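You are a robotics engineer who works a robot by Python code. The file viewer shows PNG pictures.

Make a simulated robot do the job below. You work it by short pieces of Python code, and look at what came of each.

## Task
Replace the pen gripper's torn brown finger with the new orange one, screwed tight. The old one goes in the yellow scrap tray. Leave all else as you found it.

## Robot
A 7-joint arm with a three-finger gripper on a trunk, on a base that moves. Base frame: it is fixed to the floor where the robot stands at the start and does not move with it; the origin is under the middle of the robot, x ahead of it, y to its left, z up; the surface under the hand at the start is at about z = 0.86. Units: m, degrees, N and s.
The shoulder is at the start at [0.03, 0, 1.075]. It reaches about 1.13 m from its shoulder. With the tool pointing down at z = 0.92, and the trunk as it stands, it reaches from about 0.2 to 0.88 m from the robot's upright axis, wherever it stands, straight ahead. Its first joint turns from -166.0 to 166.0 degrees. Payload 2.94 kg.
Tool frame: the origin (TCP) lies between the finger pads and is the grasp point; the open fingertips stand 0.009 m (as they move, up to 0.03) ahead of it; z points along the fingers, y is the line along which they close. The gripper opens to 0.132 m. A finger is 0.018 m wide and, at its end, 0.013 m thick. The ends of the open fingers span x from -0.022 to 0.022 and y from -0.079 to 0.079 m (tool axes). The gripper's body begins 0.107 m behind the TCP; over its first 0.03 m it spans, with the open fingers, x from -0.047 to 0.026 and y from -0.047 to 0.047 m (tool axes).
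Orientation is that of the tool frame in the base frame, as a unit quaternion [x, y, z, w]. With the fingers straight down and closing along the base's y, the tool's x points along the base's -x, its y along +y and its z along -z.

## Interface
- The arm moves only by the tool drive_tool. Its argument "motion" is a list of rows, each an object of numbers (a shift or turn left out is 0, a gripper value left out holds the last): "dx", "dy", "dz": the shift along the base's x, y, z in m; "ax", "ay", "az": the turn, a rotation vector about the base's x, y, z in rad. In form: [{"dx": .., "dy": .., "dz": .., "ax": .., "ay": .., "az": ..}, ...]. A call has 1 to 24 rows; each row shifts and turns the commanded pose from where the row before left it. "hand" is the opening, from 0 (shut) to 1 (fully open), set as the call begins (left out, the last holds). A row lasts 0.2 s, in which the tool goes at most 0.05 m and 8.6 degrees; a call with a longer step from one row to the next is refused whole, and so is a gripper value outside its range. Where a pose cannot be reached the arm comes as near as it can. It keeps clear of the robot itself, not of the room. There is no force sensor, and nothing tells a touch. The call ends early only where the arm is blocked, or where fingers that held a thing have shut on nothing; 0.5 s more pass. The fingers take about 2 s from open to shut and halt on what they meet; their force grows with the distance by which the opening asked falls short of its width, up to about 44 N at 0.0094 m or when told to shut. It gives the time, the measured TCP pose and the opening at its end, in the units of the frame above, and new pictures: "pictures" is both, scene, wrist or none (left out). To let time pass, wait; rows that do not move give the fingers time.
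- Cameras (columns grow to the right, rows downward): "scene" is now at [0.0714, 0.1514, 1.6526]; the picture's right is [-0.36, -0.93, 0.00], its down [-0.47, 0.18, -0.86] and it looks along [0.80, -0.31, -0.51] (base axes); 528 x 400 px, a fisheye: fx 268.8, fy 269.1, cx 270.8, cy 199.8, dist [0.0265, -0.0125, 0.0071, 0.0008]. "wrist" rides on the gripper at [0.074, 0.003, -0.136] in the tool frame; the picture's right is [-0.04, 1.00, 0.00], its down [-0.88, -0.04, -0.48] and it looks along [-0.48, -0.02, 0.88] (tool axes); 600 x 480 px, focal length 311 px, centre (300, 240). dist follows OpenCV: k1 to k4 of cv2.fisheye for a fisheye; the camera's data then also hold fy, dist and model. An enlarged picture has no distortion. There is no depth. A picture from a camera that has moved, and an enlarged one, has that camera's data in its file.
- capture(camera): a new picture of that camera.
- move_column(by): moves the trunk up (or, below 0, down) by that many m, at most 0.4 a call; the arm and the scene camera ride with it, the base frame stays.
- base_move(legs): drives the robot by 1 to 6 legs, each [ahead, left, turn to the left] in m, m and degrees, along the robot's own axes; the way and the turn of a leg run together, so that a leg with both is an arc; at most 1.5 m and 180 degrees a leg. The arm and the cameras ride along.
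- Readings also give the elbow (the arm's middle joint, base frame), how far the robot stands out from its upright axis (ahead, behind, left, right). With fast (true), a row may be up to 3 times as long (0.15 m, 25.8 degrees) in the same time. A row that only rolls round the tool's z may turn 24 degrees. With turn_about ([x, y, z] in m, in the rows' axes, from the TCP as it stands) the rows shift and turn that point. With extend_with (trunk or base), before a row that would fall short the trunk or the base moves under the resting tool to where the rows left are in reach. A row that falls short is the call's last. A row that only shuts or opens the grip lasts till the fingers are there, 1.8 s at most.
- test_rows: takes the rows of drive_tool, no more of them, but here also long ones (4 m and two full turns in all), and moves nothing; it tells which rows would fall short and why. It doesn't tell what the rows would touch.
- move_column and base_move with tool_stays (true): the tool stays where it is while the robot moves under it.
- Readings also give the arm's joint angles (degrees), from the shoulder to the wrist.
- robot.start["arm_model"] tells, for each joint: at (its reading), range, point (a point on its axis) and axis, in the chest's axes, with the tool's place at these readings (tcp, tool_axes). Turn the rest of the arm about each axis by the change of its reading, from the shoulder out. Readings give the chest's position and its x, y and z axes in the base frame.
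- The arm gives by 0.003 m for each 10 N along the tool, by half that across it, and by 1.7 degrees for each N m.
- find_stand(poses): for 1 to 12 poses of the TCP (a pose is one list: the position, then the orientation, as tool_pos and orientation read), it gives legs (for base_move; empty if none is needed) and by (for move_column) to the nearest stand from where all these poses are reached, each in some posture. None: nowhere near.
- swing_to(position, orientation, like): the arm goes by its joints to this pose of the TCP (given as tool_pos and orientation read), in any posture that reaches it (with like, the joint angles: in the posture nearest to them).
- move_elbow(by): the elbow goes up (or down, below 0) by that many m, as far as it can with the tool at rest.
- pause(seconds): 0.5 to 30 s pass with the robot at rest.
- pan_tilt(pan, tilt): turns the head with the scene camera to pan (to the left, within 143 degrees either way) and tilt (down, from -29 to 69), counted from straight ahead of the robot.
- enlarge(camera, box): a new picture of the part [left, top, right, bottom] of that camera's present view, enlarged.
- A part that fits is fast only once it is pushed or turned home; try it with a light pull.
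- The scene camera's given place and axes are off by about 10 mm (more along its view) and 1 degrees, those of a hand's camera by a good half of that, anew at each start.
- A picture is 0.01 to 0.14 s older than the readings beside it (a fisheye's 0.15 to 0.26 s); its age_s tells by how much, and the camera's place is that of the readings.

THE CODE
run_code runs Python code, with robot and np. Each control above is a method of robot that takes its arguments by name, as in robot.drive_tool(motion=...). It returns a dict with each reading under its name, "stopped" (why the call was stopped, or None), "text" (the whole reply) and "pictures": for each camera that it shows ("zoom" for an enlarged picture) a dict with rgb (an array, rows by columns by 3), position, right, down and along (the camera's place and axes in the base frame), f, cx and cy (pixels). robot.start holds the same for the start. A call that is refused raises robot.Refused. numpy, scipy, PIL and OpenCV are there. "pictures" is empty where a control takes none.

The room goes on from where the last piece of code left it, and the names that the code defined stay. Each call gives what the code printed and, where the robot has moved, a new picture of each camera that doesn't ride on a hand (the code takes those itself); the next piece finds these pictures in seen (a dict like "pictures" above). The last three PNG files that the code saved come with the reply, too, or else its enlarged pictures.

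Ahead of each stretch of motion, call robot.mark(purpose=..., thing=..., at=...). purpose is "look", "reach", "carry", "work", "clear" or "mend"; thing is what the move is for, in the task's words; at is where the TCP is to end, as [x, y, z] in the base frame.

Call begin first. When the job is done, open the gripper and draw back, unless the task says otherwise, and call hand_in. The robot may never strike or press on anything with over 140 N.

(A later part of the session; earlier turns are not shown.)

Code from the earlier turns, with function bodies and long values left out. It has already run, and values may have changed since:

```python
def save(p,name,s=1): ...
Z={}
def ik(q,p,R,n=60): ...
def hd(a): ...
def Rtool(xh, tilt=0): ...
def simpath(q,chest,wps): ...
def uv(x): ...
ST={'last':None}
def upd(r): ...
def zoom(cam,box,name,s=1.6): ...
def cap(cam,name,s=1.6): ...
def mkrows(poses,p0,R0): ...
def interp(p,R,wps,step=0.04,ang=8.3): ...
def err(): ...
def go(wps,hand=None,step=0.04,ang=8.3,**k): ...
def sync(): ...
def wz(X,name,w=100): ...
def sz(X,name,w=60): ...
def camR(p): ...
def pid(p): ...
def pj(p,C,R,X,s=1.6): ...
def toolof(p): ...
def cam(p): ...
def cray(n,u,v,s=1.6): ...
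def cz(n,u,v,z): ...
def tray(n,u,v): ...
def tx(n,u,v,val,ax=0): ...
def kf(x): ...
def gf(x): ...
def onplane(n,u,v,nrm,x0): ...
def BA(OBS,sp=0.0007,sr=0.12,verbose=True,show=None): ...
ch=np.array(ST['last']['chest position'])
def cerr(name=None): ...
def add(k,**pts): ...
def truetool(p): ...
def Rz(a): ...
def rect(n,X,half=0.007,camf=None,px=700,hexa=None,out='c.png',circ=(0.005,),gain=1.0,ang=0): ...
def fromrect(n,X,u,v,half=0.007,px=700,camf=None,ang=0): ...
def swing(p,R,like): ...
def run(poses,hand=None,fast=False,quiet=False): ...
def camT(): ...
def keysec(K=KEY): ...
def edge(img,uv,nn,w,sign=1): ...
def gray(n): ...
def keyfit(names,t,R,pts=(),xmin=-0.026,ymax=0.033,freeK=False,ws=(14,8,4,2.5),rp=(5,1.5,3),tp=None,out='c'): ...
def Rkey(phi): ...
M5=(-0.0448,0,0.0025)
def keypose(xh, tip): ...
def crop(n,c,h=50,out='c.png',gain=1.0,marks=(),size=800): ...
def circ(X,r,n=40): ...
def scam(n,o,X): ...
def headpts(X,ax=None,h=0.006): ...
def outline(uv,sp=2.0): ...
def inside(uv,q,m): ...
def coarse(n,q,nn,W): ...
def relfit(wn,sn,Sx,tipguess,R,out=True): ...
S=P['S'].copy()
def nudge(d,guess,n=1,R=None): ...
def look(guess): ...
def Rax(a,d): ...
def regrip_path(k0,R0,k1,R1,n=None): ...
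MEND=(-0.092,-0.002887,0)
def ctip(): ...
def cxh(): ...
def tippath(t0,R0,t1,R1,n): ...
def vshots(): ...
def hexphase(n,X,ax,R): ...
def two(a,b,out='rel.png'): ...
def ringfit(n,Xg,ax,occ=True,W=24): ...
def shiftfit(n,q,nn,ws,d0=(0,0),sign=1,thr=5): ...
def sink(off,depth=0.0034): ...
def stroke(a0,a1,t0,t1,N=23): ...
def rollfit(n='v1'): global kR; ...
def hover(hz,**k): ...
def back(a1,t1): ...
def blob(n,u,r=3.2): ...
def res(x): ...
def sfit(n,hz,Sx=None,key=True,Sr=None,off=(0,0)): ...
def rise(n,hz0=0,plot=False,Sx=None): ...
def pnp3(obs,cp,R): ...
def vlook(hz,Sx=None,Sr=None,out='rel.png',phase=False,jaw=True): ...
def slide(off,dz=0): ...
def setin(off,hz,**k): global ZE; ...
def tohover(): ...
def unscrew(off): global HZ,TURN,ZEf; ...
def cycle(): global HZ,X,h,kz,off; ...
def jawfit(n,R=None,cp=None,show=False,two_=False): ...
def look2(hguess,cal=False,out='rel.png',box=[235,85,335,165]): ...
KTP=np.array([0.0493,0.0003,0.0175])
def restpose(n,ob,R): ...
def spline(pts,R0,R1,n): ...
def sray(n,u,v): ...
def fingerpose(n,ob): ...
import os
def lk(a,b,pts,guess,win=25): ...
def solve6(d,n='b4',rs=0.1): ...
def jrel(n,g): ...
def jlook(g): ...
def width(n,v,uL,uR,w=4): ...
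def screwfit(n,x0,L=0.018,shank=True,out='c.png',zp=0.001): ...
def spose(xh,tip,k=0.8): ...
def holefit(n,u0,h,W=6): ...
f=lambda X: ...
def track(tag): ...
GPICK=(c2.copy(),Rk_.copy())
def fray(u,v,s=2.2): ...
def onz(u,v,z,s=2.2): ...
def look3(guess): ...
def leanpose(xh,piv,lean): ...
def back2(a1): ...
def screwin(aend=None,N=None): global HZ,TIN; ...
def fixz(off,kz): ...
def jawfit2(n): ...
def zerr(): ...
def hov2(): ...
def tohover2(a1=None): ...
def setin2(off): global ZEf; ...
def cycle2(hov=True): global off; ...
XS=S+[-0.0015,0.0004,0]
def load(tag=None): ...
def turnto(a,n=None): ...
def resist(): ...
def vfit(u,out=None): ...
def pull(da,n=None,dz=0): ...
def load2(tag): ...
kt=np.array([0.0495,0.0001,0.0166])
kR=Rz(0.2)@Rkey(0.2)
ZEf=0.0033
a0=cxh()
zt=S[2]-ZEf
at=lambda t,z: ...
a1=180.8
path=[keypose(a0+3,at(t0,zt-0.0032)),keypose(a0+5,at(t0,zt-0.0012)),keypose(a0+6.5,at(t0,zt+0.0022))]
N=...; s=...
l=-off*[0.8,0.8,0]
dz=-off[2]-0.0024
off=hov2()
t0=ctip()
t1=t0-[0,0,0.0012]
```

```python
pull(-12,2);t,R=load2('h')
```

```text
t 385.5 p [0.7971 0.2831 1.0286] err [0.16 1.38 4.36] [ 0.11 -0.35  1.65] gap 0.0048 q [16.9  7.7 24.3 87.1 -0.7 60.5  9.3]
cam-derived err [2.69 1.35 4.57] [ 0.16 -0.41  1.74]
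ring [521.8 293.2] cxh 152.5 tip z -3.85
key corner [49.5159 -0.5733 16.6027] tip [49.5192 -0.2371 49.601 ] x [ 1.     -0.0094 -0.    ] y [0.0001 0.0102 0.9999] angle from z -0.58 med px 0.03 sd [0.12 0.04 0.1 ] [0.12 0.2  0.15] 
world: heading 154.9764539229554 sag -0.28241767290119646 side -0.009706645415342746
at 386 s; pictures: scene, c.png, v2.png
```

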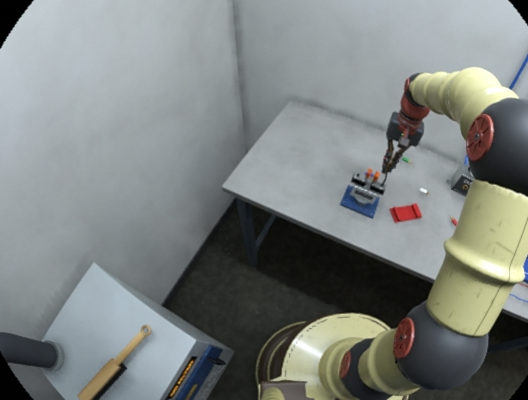

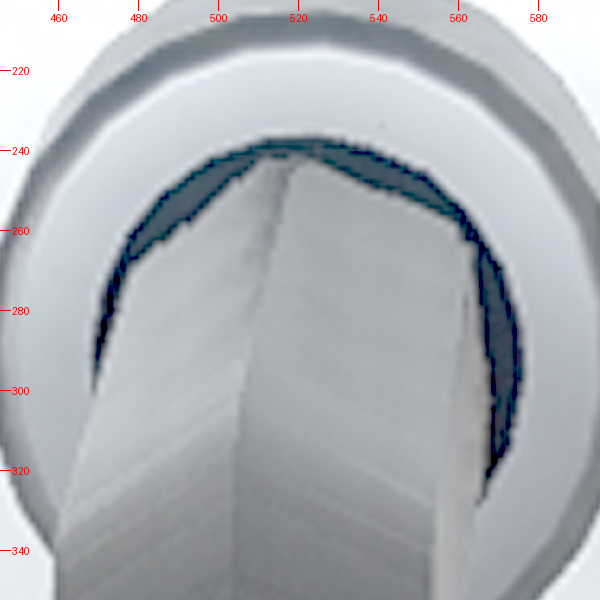

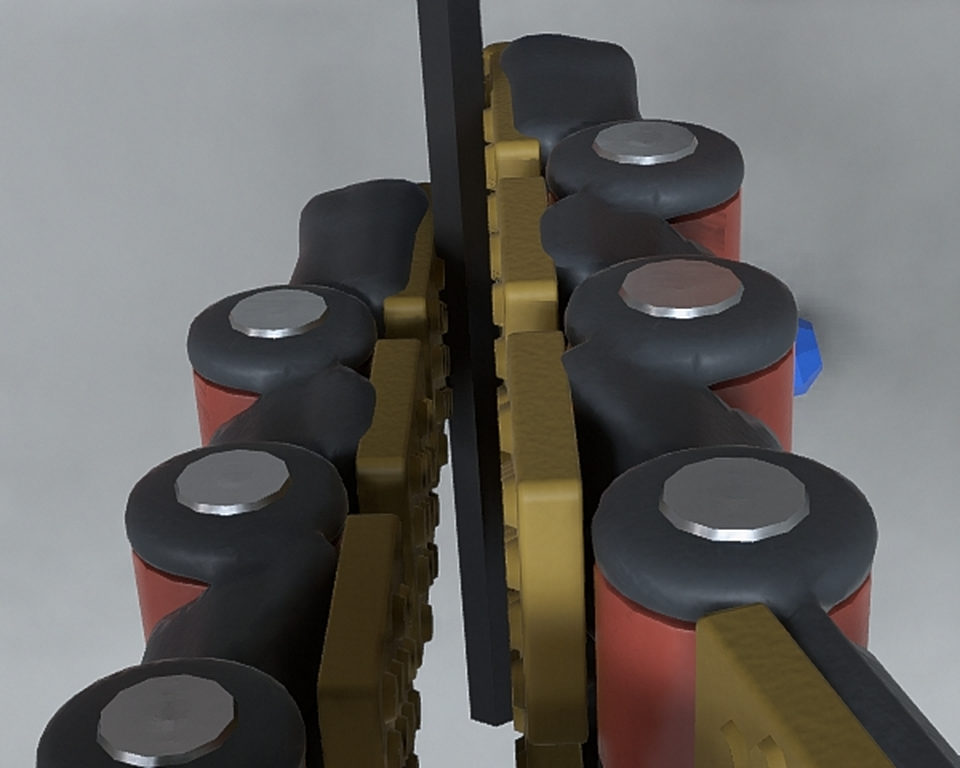

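```python
pull(-16,3);t,R=load2('i')
```

```text
t 386.6 p [0.7905 0.2721 1.0278] err [1.48 1.65 3.56] [ 0.03 -0.35  2.34] gap 0.0048 q [18.1  7.3 24.4 87.5 -0.7 60.5 23.5]
cam-derived err [4.09 1.24 4.93] [ 0.   -0.45  2.4 ]
ring [519.5 293.4] cxh 136.5 tip z -4.08
key corner [49.4995 -0.7156 16.6026] tip [49.5105 -0.3783 49.6009] x [ 0.9999 -0.0122 -0.0002] y [0.0003 0.0102 0.9999] angle from z -0.59 med px 0.02 sd [0.12 0.03 0.1 ] [0.12 0.2  0.11] 
world: heading 139.79358194734232 sag -0.30870553244885385 side 0.013916528817815268
at 387 s; pictures: scene, c.png, v2.png
```

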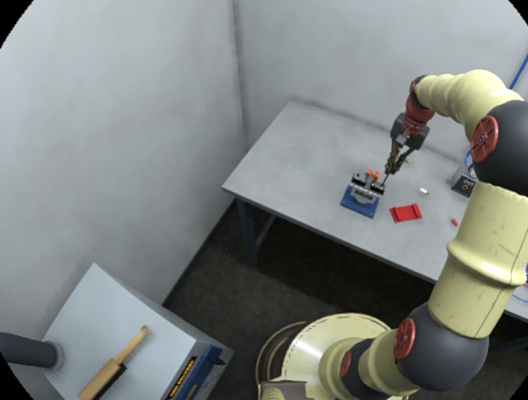

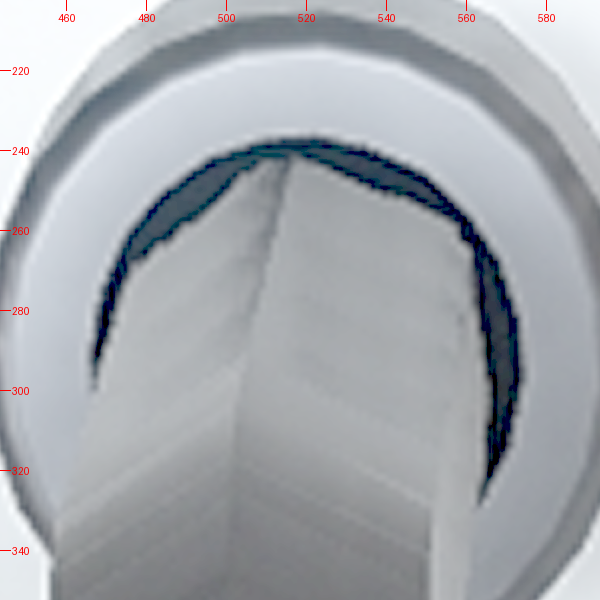

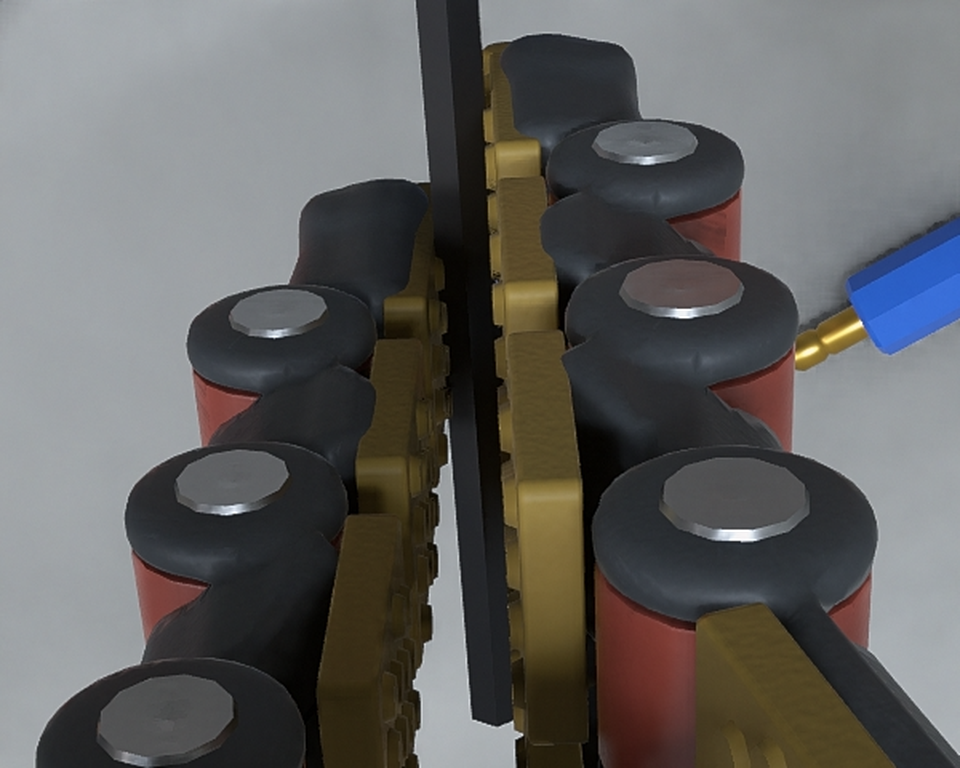

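```python
pull(-15,3);t,R=load2('j')
```

```text
t 387.7 p [0.7824 0.2633 1.0283] err [3.37 1.05 4.06] [-0.22 -0.37  2.1 ] gap 0.0048 q [19.2  6.4 24.7 88.4 -0.8 60.4 37.4]
cam-derived err [3.76 1.87 5.22] [-0.16 -0.34  2.34]
ring [518.9 293.8] cxh 121.5 tip z -3.74
key corner [49.4834 -0.784  16.6026] tip [49.4901 -0.4091 49.6005] x [ 0.9999 -0.0125 -0.0001] y [0.0002 0.0114 0.9999] angle from z -0.65 med px 0.02 sd [0.11 0.03 0.1 ] [0.12 0.2  0.11] 
world: heading 124.75362024613777 sag -0.3041504234362714 side 0.059890257193734676
at 388 s; pictures: scene, c.png, v2.png
```

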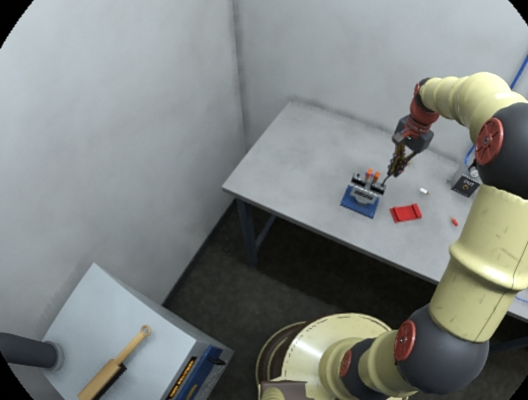

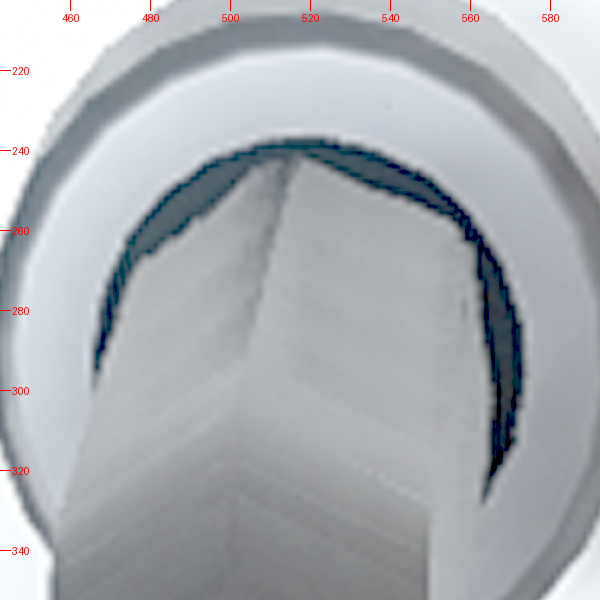

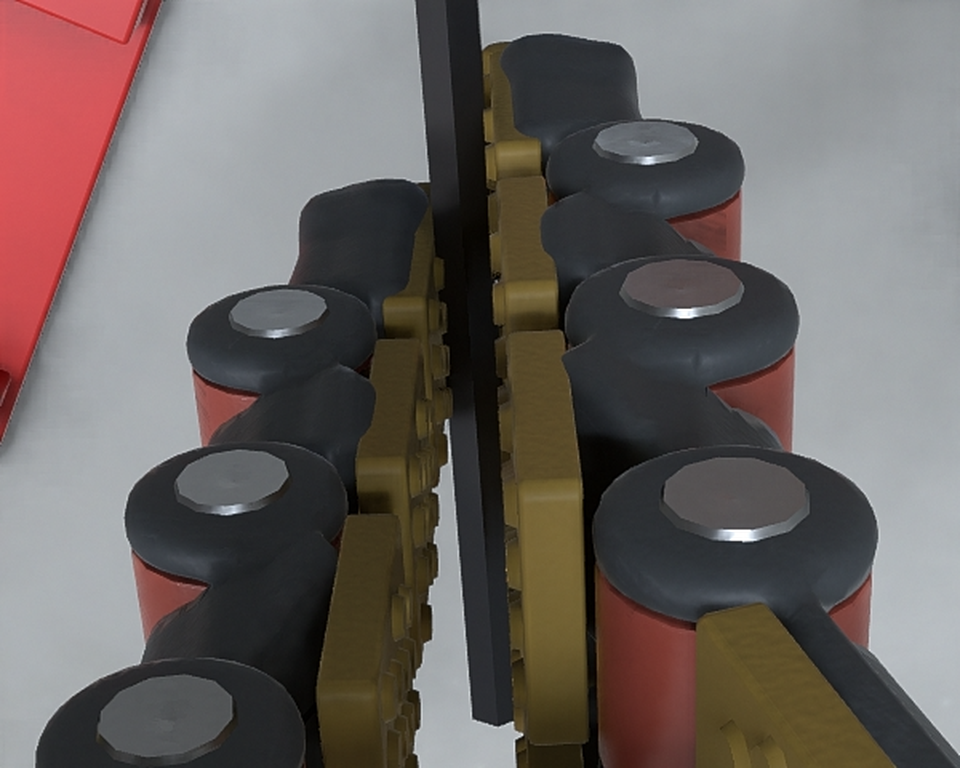

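```python
t0=ctip();piv=t0+[0,0,0.0018+0.0003];print((t0-S)*1e3,kt,kR)
g,Rg=(lambda W:(piv-(W@Rkey(77.5).T)@(KTP+Rkey(77.5)[:,1]*0.0312),W@Rkey(77.5).T))(Rax(hd(40),7)@np.column_stack([hd(130),[0,0,-1.],np.cross(hd(130),[0,0,-1.])]))
q=simpath(ST['q'].copy(),ch,[('lean',*leanpose(130,piv,5.5)),('level',g,Rg),('up',g+[0,0,0.03],Rg),('rest',GPICK[0]+[0,0,0.03],GPICK[1])])
robot.mark(purpose='reach',thing='hex key, taken level to lay it down',at=list(map(float,g)))
run([leanpose(126.5,piv,0),leanpose(130,piv,2.5),leanpose(130,piv,5.5)])
run([(ST['cp'].copy(),ST['cR'].copy())],hand=0.024/0.132)
zoom('wrist',[235,95,335,175],'v1');zoom('wrist',[220,175,370,295],'v2')
t,R,_=keyfit(['v1','v2'],kt,kR,xmin=-0.088,ymax=0.002,ws=(22,14,8,4,2.5),rp=(2,1,5),tp=(0.003,0.005,0.001),out=None);sz(S+[0,0,0.015],'ss',60)
```

```text
[-1.6133  0.6002 -8.4316] [0.0495 0.0001 0.0166] [[ 1.     -0.0001  0.0035]
 [ 0.0035  0.0157 -0.9999]
 [-0.      0.9999  0.0157]]
lean [20. 12. 23. 84.  2. 66. 29.] 0.0 min j6 61
level [ 48.   9.  46.  94.  83.  79. -50.] 0.0 min j6 56
up [ 48.   6.  44.  95.  83.  80. -47.] 0.0 min j6 79
rest [  34.  -11.   54.   87.   12.   40. -140.] 0.0 min j6 40
t 388.6 p [0.7883 0.2618 1.0239] err [ 0.55 -1.44  4.33] [0.67 0.34 0.62] gap 0.0041 q [20.4 11.5 23.2 84.   2.6 66.8 27.8]
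t 389.6 p [0.7883 0.262  1.0237] err [ 0.55 -1.24  4.13] [0.31 0.12 0.67] gap 0.0239 q [20.3 11.4 23.2 84.1  2.4 66.5 27.9]
key corner [47.5635 -0.3497 16.6648] tip [47.9494 -0.7348 49.6603] x [ 0.9991 -0.0415 -0.0122] y [ 0.0117 -0.0117  0.9999] angle from z 0.67 med px 0.04 sd [1.48 0.08 0.99] [1.27 1.21 0.05]
at 390 s; pictures: scene, v1.png, v2.png, ss.png
```

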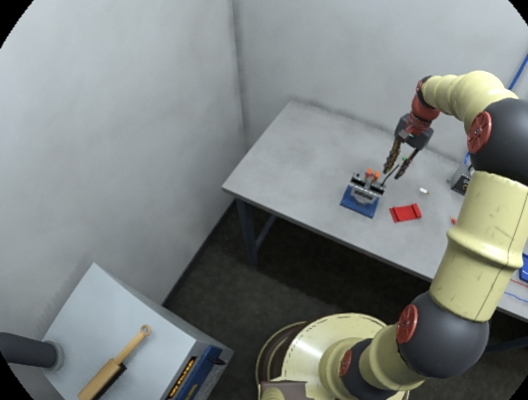

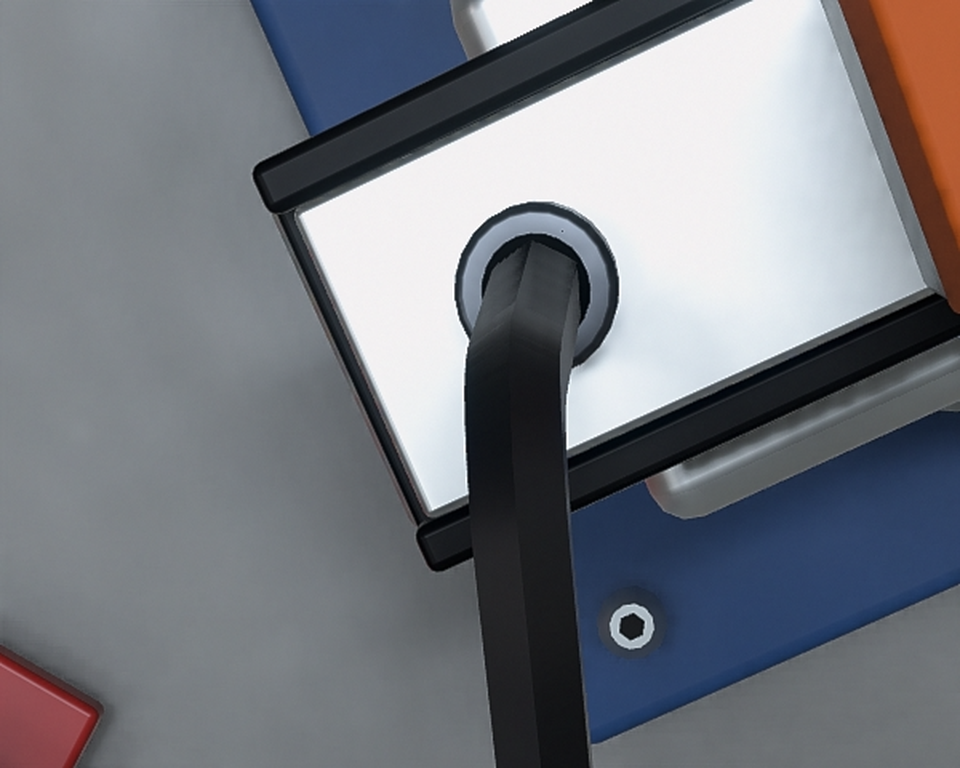

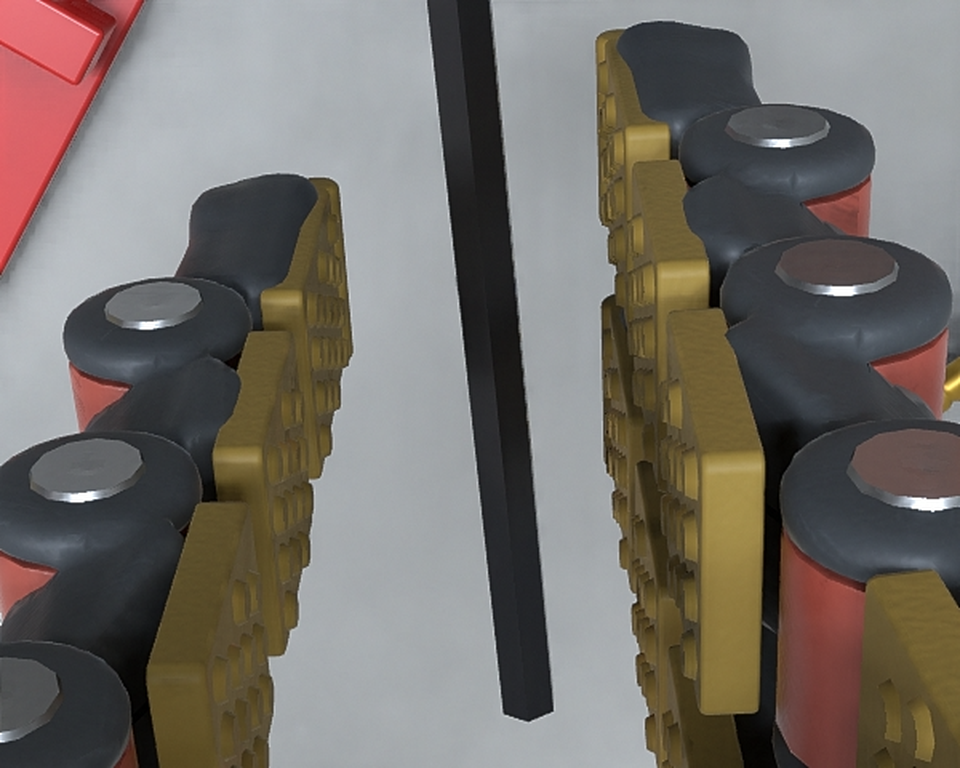

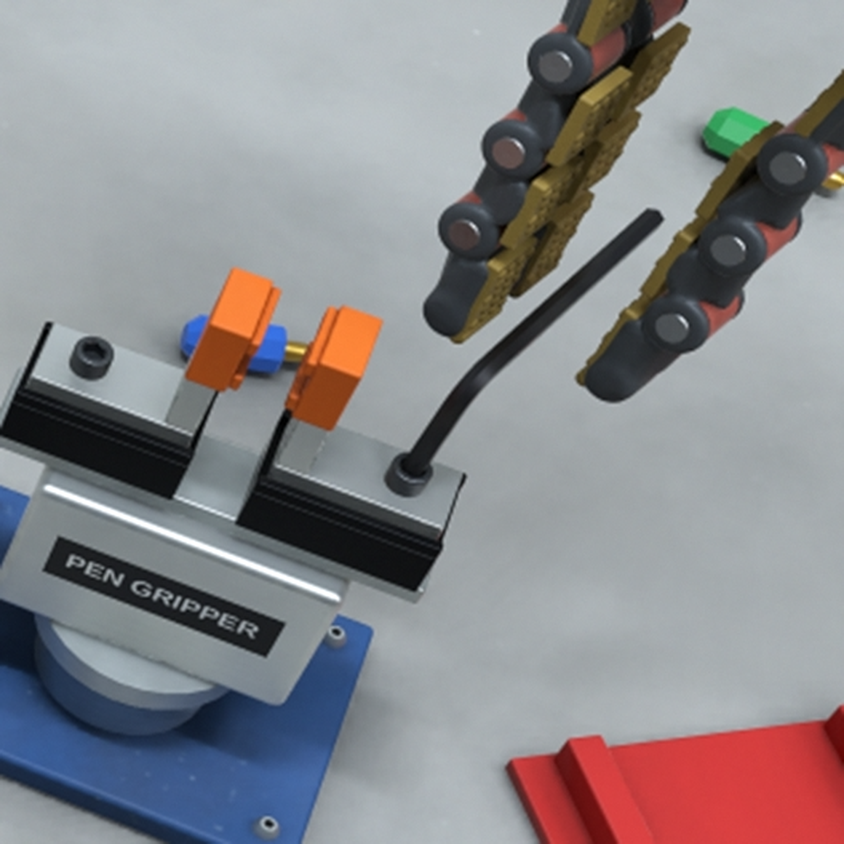

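```python
zoom('wrist',[235,95,335,175],'v1');zoom('wrist',[220,175,370,295],'v2')
t,R,_=keyfit(['v1','v2'],np.array([0.0487,-0.0003,0.0166]),Rz(-2.4)@Rkey(-1.5),pts=[('v2',(528,721),MEND),('v1',(535.5,293),(0,0.0297,0))],xmin=-0.088,ymax=0.002,rp=(3,3,3),tp=(0.003,0.005,0.0005),out=None)
pp=regrip_path(t,R,KTP,Rkey(77.5),100);s=np.r_[0.6,np.ones(9),0.5].cumsum();idx=np.round(s/s[-1]*100).astype(int)-1
run([(pp[i][0]+[0,0,0.001*i/99],pp[i][1]) for i in idx])
zoom('wrist',[200,55,350,175],'k36');zoom('wrist',[220,175,370,295],'k37')
t,R,_=keyfit(['k36','k37'],KTP,Rkey(77.5),xmin=-0.088,ymax=0.027,ws=(30,22,14,8,4,2.5),rp=(3,2,5))
ymid=(t-R[:,0]*0.05)[1];yaw=np.degrees(R[1,0]);print(ymid,yaw)
```

```text
key corner [48.9324 -0.3925 16.474 ] tip [49.5621  0.651  49.4515] x [ 0.999  -0.0411 -0.0178] y [0.0191 0.0316 0.9993] angle from z -1.81 med px 0.15 sd [0.19 0.03 0.49] [0.11 0.46 0.03] 
t 392.9 p [0.7745 0.2542 1.008 ] err [-0.98  0.95  1.64] [-0.58 -0.32  0.16] gap 0.0239 q [ 48.7   9.8  44.7  93.4  82.   81.6 -51.7]
key corner [47.96    3.6276 17.8911] tip [ 49.2225 -28.3615  25.8976] x [ 0.9992  0.0392 -0.0011] y [ 0.0383 -0.9694  0.2426] angle from z 75.95 med px 0.05 sd [0.25 0.03 1.29] [1.27 0.98 0.03] 
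0.0016693524572928679 2.243959586807823
at 393 s; pictures: scene, k37.png, c0.png, c1.png
```

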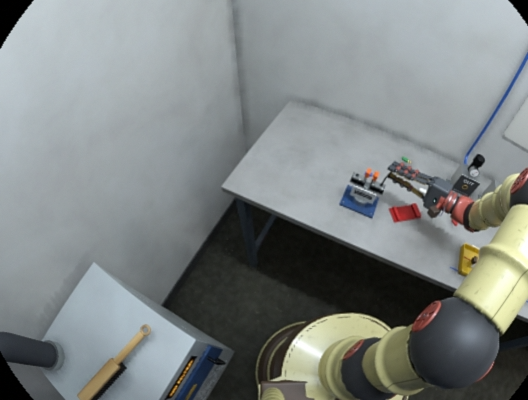

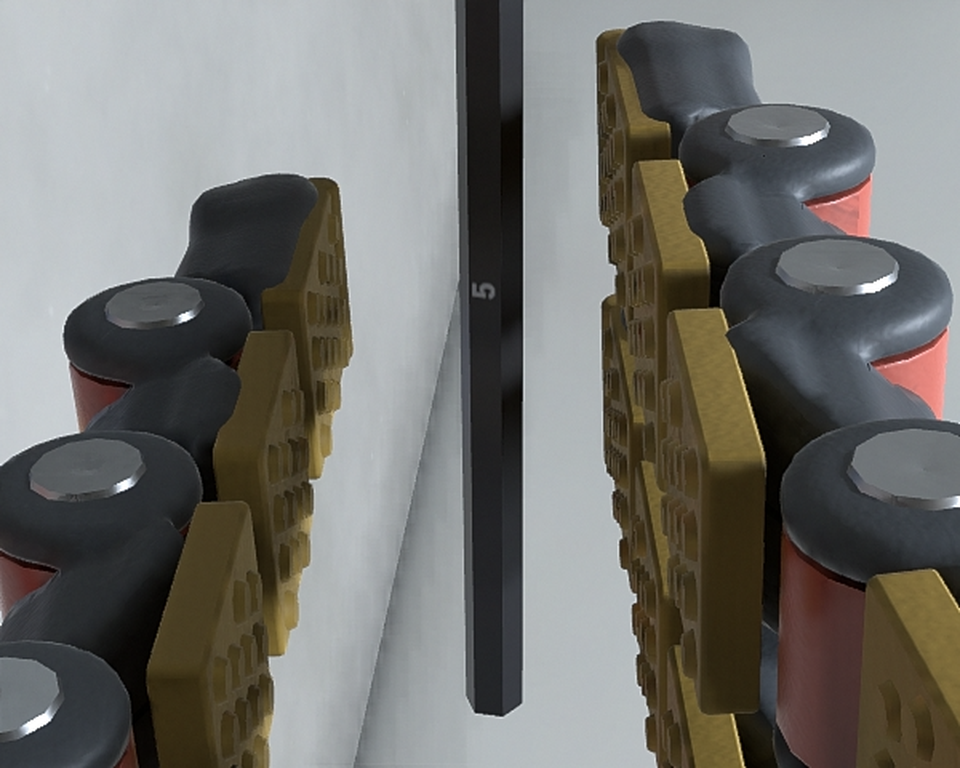

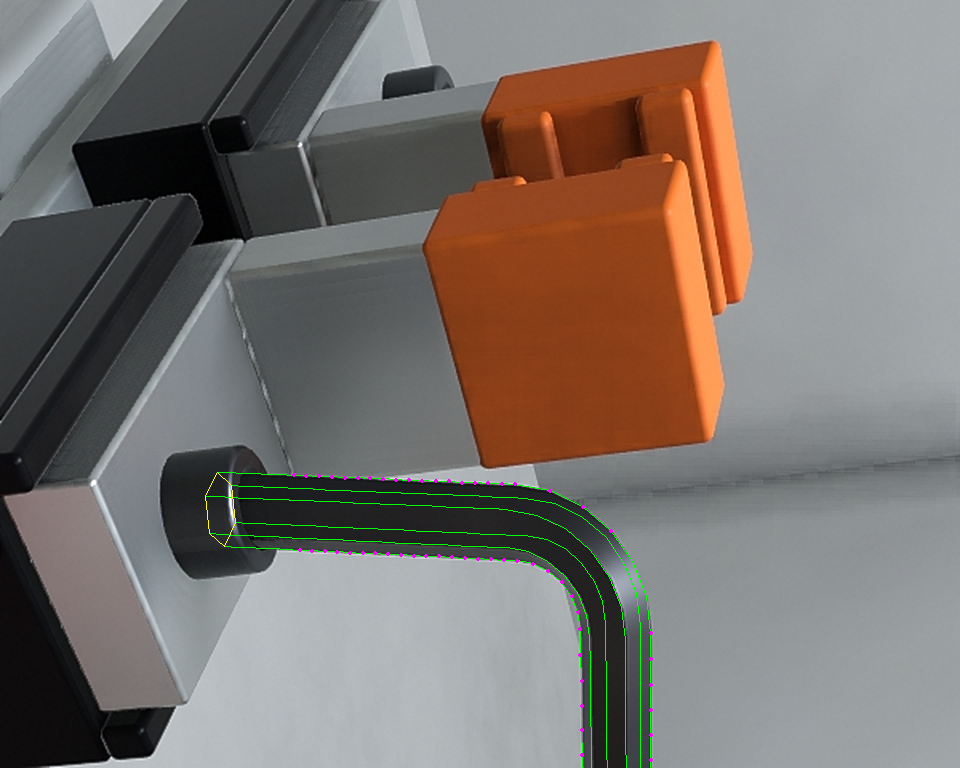

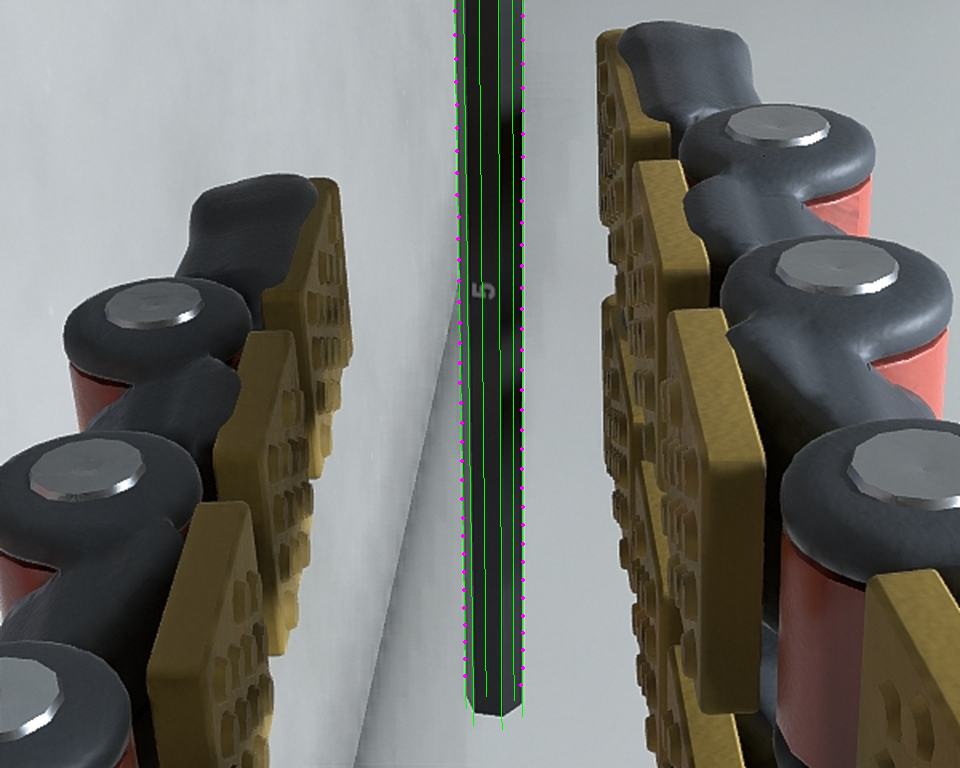

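```python
R2=ST['cR']@Rz(1.3);c2=ST['cp']+ST['cR']@[-0.0008,0.0021,0]
run([(c2,R2)]*5,hand=0)
zoom('wrist',[200,55,350,175],'k36');zoom('wrist',[220,175,370,295],'k37')
t,R,_=keyfit(['k36','k37'],np.array([0.0492,0.0003,0.0178]),Rkey(76.5),xmin=-0.026,ymax=0.027,ws=(22,14,8,4,2.5),rp=(3,1.5,3));os.remove('k36.png')
```

```text
t 394.4 p [0.7777 0.2523 1.0095] err [ 1.22 -0.47  1.18] [-0.43 -0.6   0.46] gap 0.0057 q [ 48.7  10.2  44.3  93.2  81.9  82.  -50.3]
key corner [49.4955  0.3921 17.3659] tip [ 49.7574 -31.7511  24.8323] x [ 1.      0.0065 -0.0072] y [ 0.0079 -0.974   0.2263] angle from z 76.92 med px 0.02 sd [0.23 0.07 1.28] [1.34 0.94 0.15]
at 394 s; pictures: scene, k37.png, c0.png, c1.png
```

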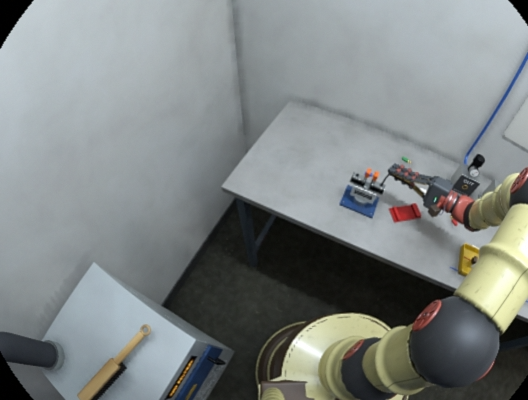

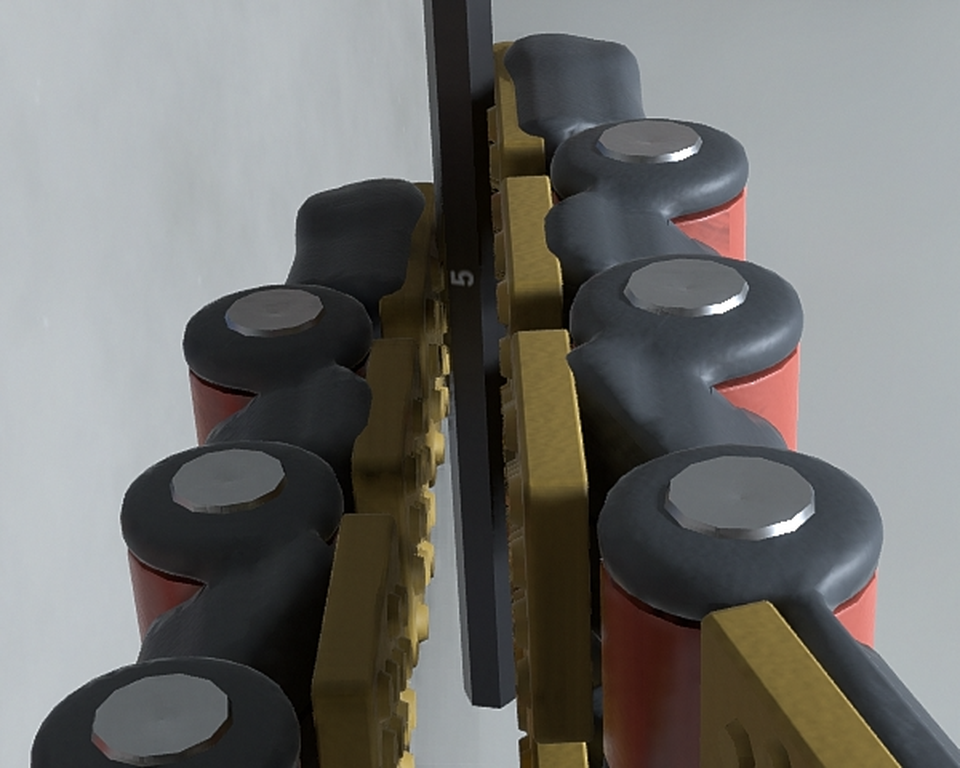

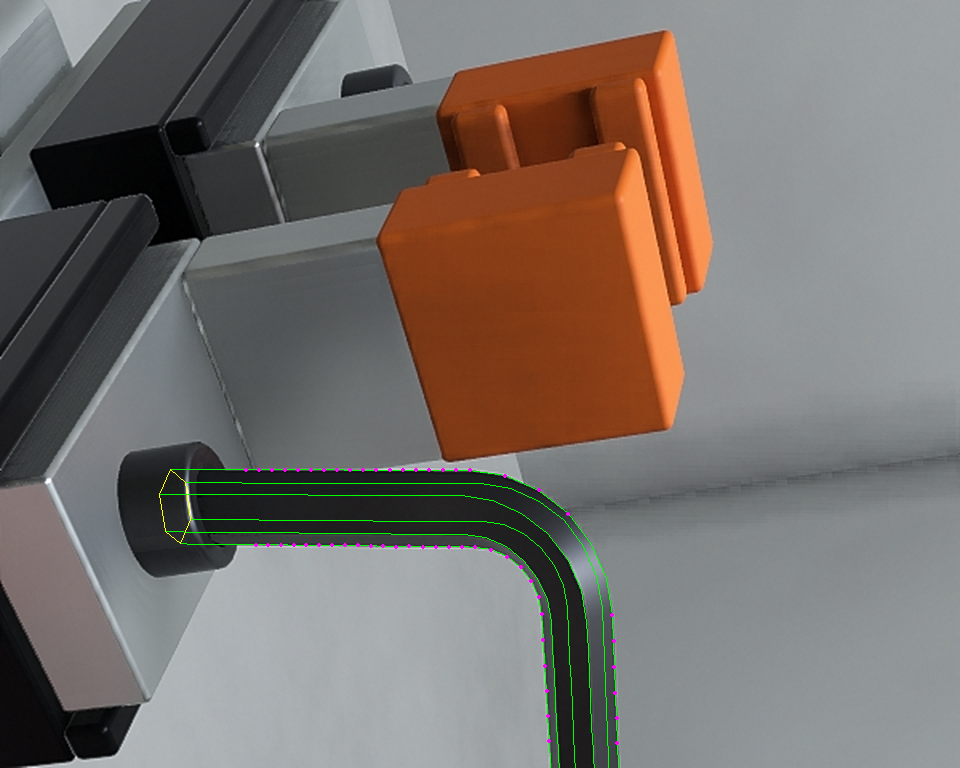

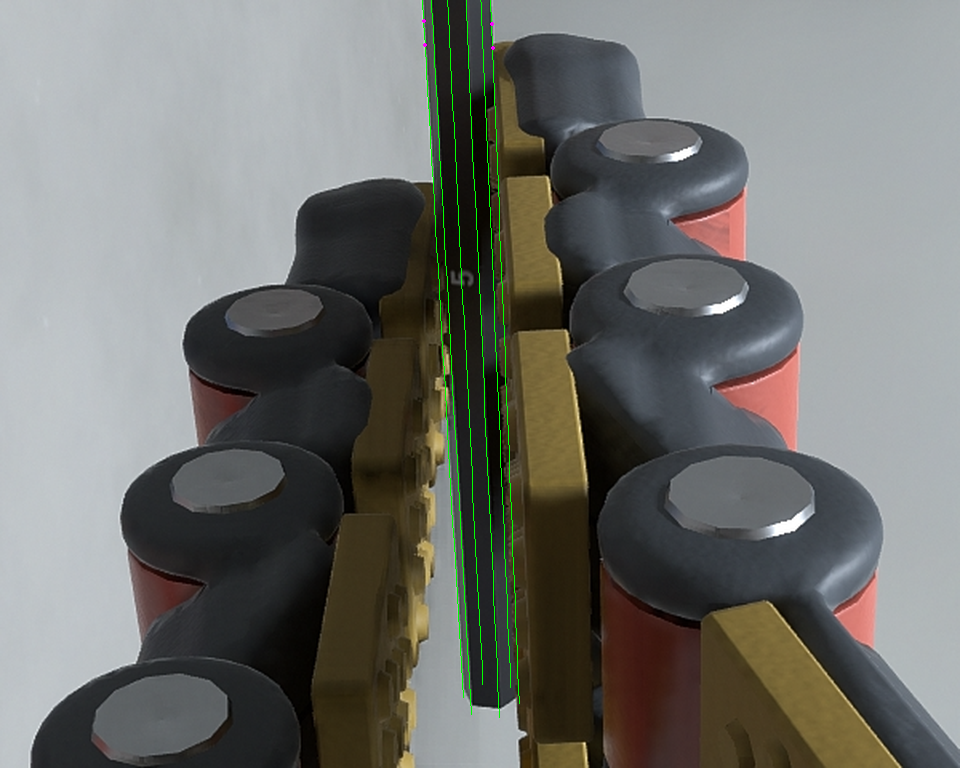

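```python
save(Z['k36'],'k36.png',1.6)
kt,kR,_=keyfit(['k36','k37'],t,R,pts=[('k37',(462,279),M5),('k37',(486,707),(-0.092,0,0.0025))],xmin=-0.026,ymax=0.027,out=None);os.remove('k36.png')
W=ST['cR']@kR;print('sag',np.degrees(np.arcsin(W[2,0])),'side',np.degrees(np.arcsin(W[2,2])),cxh())
t0=ctip();R0=ST['cR'].copy();R1=keypose(131,t0)[1]
robot.mark(purpose='carry',thing='hex key, back onto its rest',at=list(map(float,GPICK[0])))
ta=t0-hd(131)*0.0002+[0,0,0.0005]
run(tippath(t0,R0,ta,R1,2)+[keypose(131,ta+[0,0,z]) for z in (0.004,0.010)])
wz(S+[0,0,0.0],'sw',100)
zoom('wrist',[200,55,350,175],'k36');zoom('wrist',[220,175,370,295],'k37')
kt,kR,_=keyfit(['k36','k37'],kt,kR,pts=[('k37',(462,279),M5),('k37',(486,707),(-0.092,0,0.0025))],xmin=-0.026,out=None)
```

```text
key corner [49.497   0.3797 17.3392] tip [ 49.8723 -31.8787  24.2861] x [ 0.9997  0.0066 -0.0234] y [ 0.0114 -0.9775  0.2105] angle from z 77.85 med px 0.01 sd [0.12 0.04 0.62] [0.79 0.33 0.07] 
sag 8.459612305719478 side -0.9952437168253521 133.54887165765436
t 395.7 p [0.7706 0.2563 1.0285] err [-0.99  0.61  1.74] [-0.53 -0.2   0.29] gap 0.0057 q [ 48.8   4.4  45.6  96.7  84.7  79.  -57.4]
key corner [49.3459  0.2475 18.1147] tip [ 49.6009 -31.8198  25.9006] x [ 0.9999  0.0039 -0.0165] y [ 0.0077 -0.9717  0.2359] angle from z 76.35 med px 0.01 sd [0.04 0.02 0.25] [0.24 0.14 0.06]
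at 396 s; pictures: scene, sw.png, k36.png, k37.png
```

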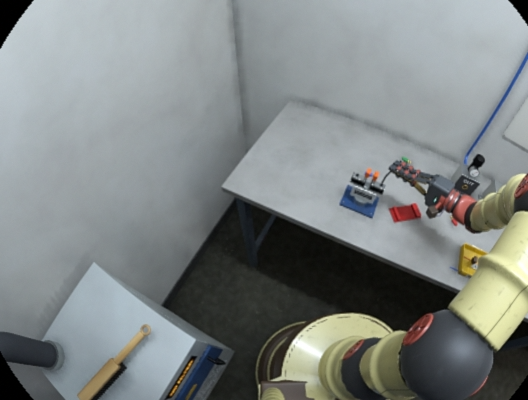

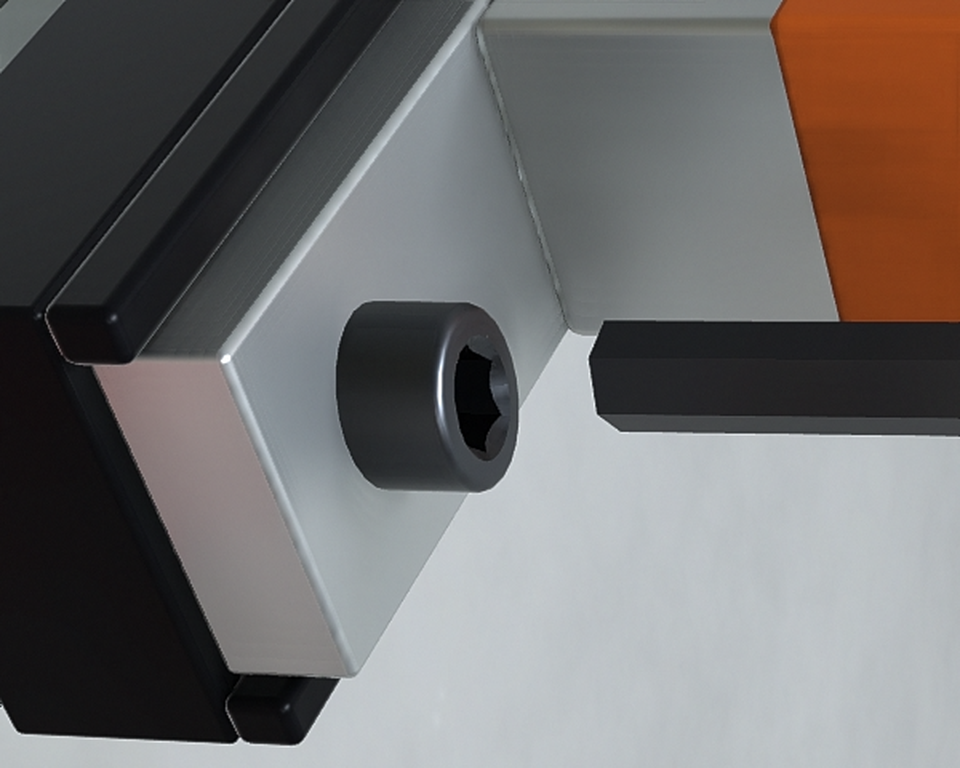

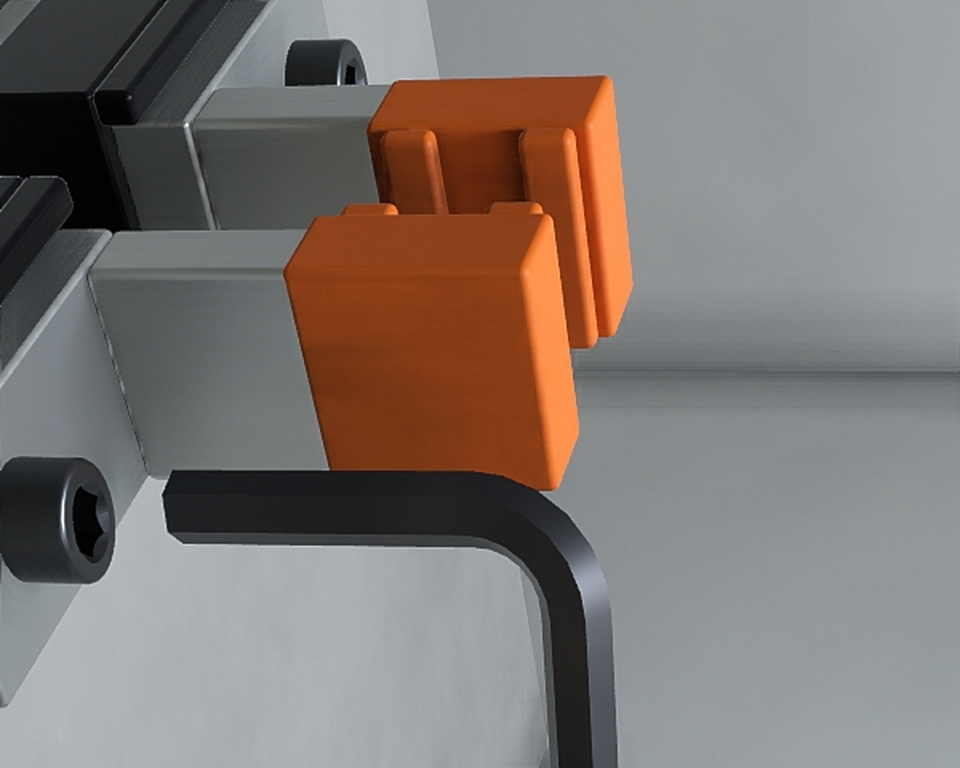

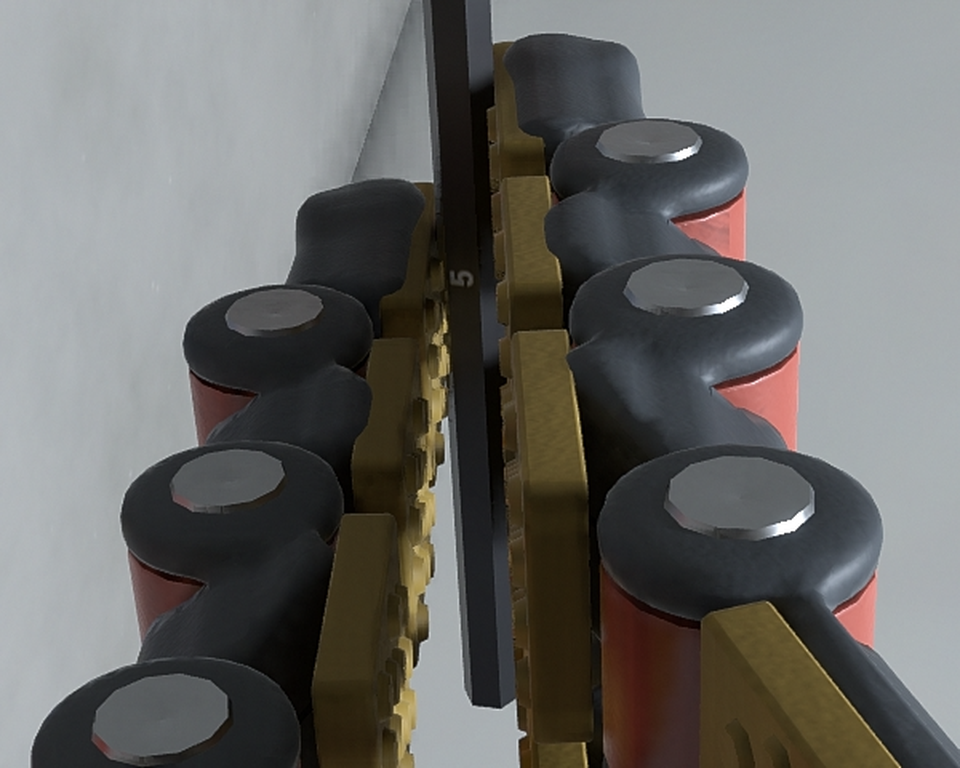

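```python
KW=GPICK[0]+GPICK[1]@np.array([0.0495,0.00025,0.0183]);KRW=np.column_stack([hd(-83.3),hd(6.7),[0,0,1.]])
Rg=KRW@kR.T;GP2=KW-Rg@kt-hd(6.7)*0.001;print(GP2,GPICK[0])
g=GP2+[0,0,0.010];c=ST['cp'].copy()
pts=[c,c+[-0.008,-0.014,0.018],c*0.5+g*0.5+[0,-0.01,0.055],g+[0.003,0.002,0.05],g]
path=spline(pts,ST['cR'],Rg,20);q=ST['q'].copy()
for P_,R_ in path:
    q,e=ik(q,P_-ch,R_);tp=P_+R_@(kt+kR[:,1]*0.033);en=P_+R_@(kt-kR[:,0]*0.092)
    print(np.round(P_,3),'tip-S',np.round((tp-S)*1e3),'end-S',np.round((en-S)*1e3),np.round(q))
print(robot.test_rows(motion=mkrows(path,ST['cp'],ST['cR']))['text'])
```

```text
[0.7058 0.1815 0.8963] [0.7076 0.1823 0.8956]
[0.77  0.253 1.032] tip-S [-4. -7.  7.] end-S [ 59. -68.  49.] [ 49.   6.  45.  93.  80.  80. -60.]
[0.768 0.249 1.038] tip-S [ -9. -17.   8.] end-S [ 59. -67.  58.] [ 49.   7.  44.  90.  75.  81. -62.]
[0.765 0.244 1.043] tip-S [-13. -28.   9.] end-S [ 57. -67.  66.] [ 48.   8.  43.  88.  70.  83. -65.]
[0.761 0.238 1.046] tip-S [-17. -41.   8.] end-S [ 53. -68.  71.] [ 48.   9.  42.  85.  66.  84. -69.]
[0.757 0.231 1.044] tip-S [-21. -55.   4.] end-S [ 48. -70.  71.] [ 48.  10.  41.  82.  61.  85. -73.]
[0.751 0.223 1.039] tip-S [-26. -70.  -4.] end-S [ 41. -73.  67.] [ 48.  10.  41.  80.  57.  85. -77.]
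[0.744 0.215 1.03 ] tip-S [-31. -86. -14.] end-S [ 33. -76.  59.] [ 48.  11.  40.  78.  52.  85. -82.]
[0.738 0.207 1.02 ] tip-S [ -35. -101.  -25.] end-S [ 25. -79.  49.] [ 48.  11.  41.  77.  48.  84. -87.]
[0.731 0.201 1.009] tip-S [ -38. -115.  -35.] end-S [ 16. -81.  38.] [ 47.  11.  41.  76.  44.  83. -92.]
[0.725 0.195 0.998] tip-S [ -41. -128.  -45.] end-S [  7. -82.  27.] [ 47.  11.  41.  75.  41.  81. -98.]
[0.719 0.191 0.988] tip-S [ -42. -138.  -54.] end-S [ -2. -82.  15.] [  46.   10.   42.   75.   37.   79. -103.]
[0.715 0.187 0.977] tip-S [ -41. -147.  -62.] end-S [-10. -81.   3.] [  45.    9.   43.   76.   34.   76. -108.]
[0.711 0.185 0.967] tip-S [ -39. -154.  -70.] end-S [-17. -80. -10.] [  44.    7.   44.   76.   31.   72. -113.]
[0.709 0.184 0.956] tip-S [ -36. -160.  -76.] end-S [-23. -79. -23.] [  43.    5.   45.   77.   28.   69. -118.]
[0.707 0.183 0.946] tip-S [ -32. -164.  -82.] end-S [-29. -78. -37.] [  42.    3.   47.   79.   26.   64. -122.]
[0.706 0.182 0.936] tip-S [ -27. -167.  -87.] end-S [-34. -77. -50.] [  40.    1.   48.   80.   24.   59. -127.]
[0.706 0.182 0.927] tip-S [ -22. -169.  -91.] end-S [-38. -77. -63.] [  39.   -2.   50.   82.   22.   54. -131.]
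[0.706 0.182 0.919] tip-S [ -16. -169.  -94.] end-S [-42. -77. -75.] [  38.   -4.   52.   84.   20.   49. -136.]
[0.706 0.182 0.912] tip-S [ -11. -168.  -95.] end-S [-46. -78. -85.] [  36.   -7.   53.   86.   18.   44. -140.]
[0.706 0.182 0.906] tip-S [  -6. -166.  -95.] end-S [-49. -79. -95.] [  35.   -9.   55.   88.   16.   38. -144.]
every row is in reach
at 396 s; pictures: scene
```

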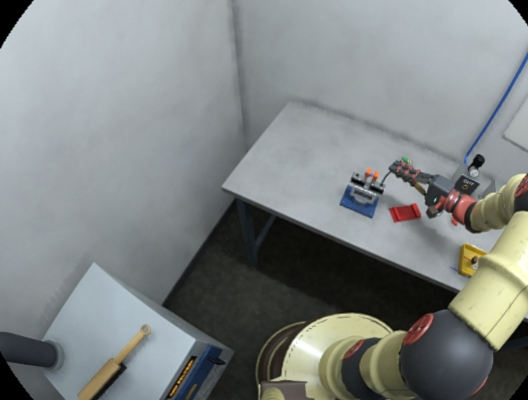

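```python
run(path)
zoom('wrist',[200,55,350,175],'k38');zoom('wrist',[220,175,370,295],'k39');cerr('k38')
```

```text
t 400.1 p [0.705  0.1829 0.9089] err [-0.77  1.36  2.61] [-0.28 -0.35  1.09] gap 0.0051 q [  35.7  -10.3   54.9   88.7   16.5   38.  -146. ]
cam-derived err [-0.37  1.81  5.01] [-0.24 -0.27  1.26]
at 400 s; pictures: scene, k38.png, k39.png
```

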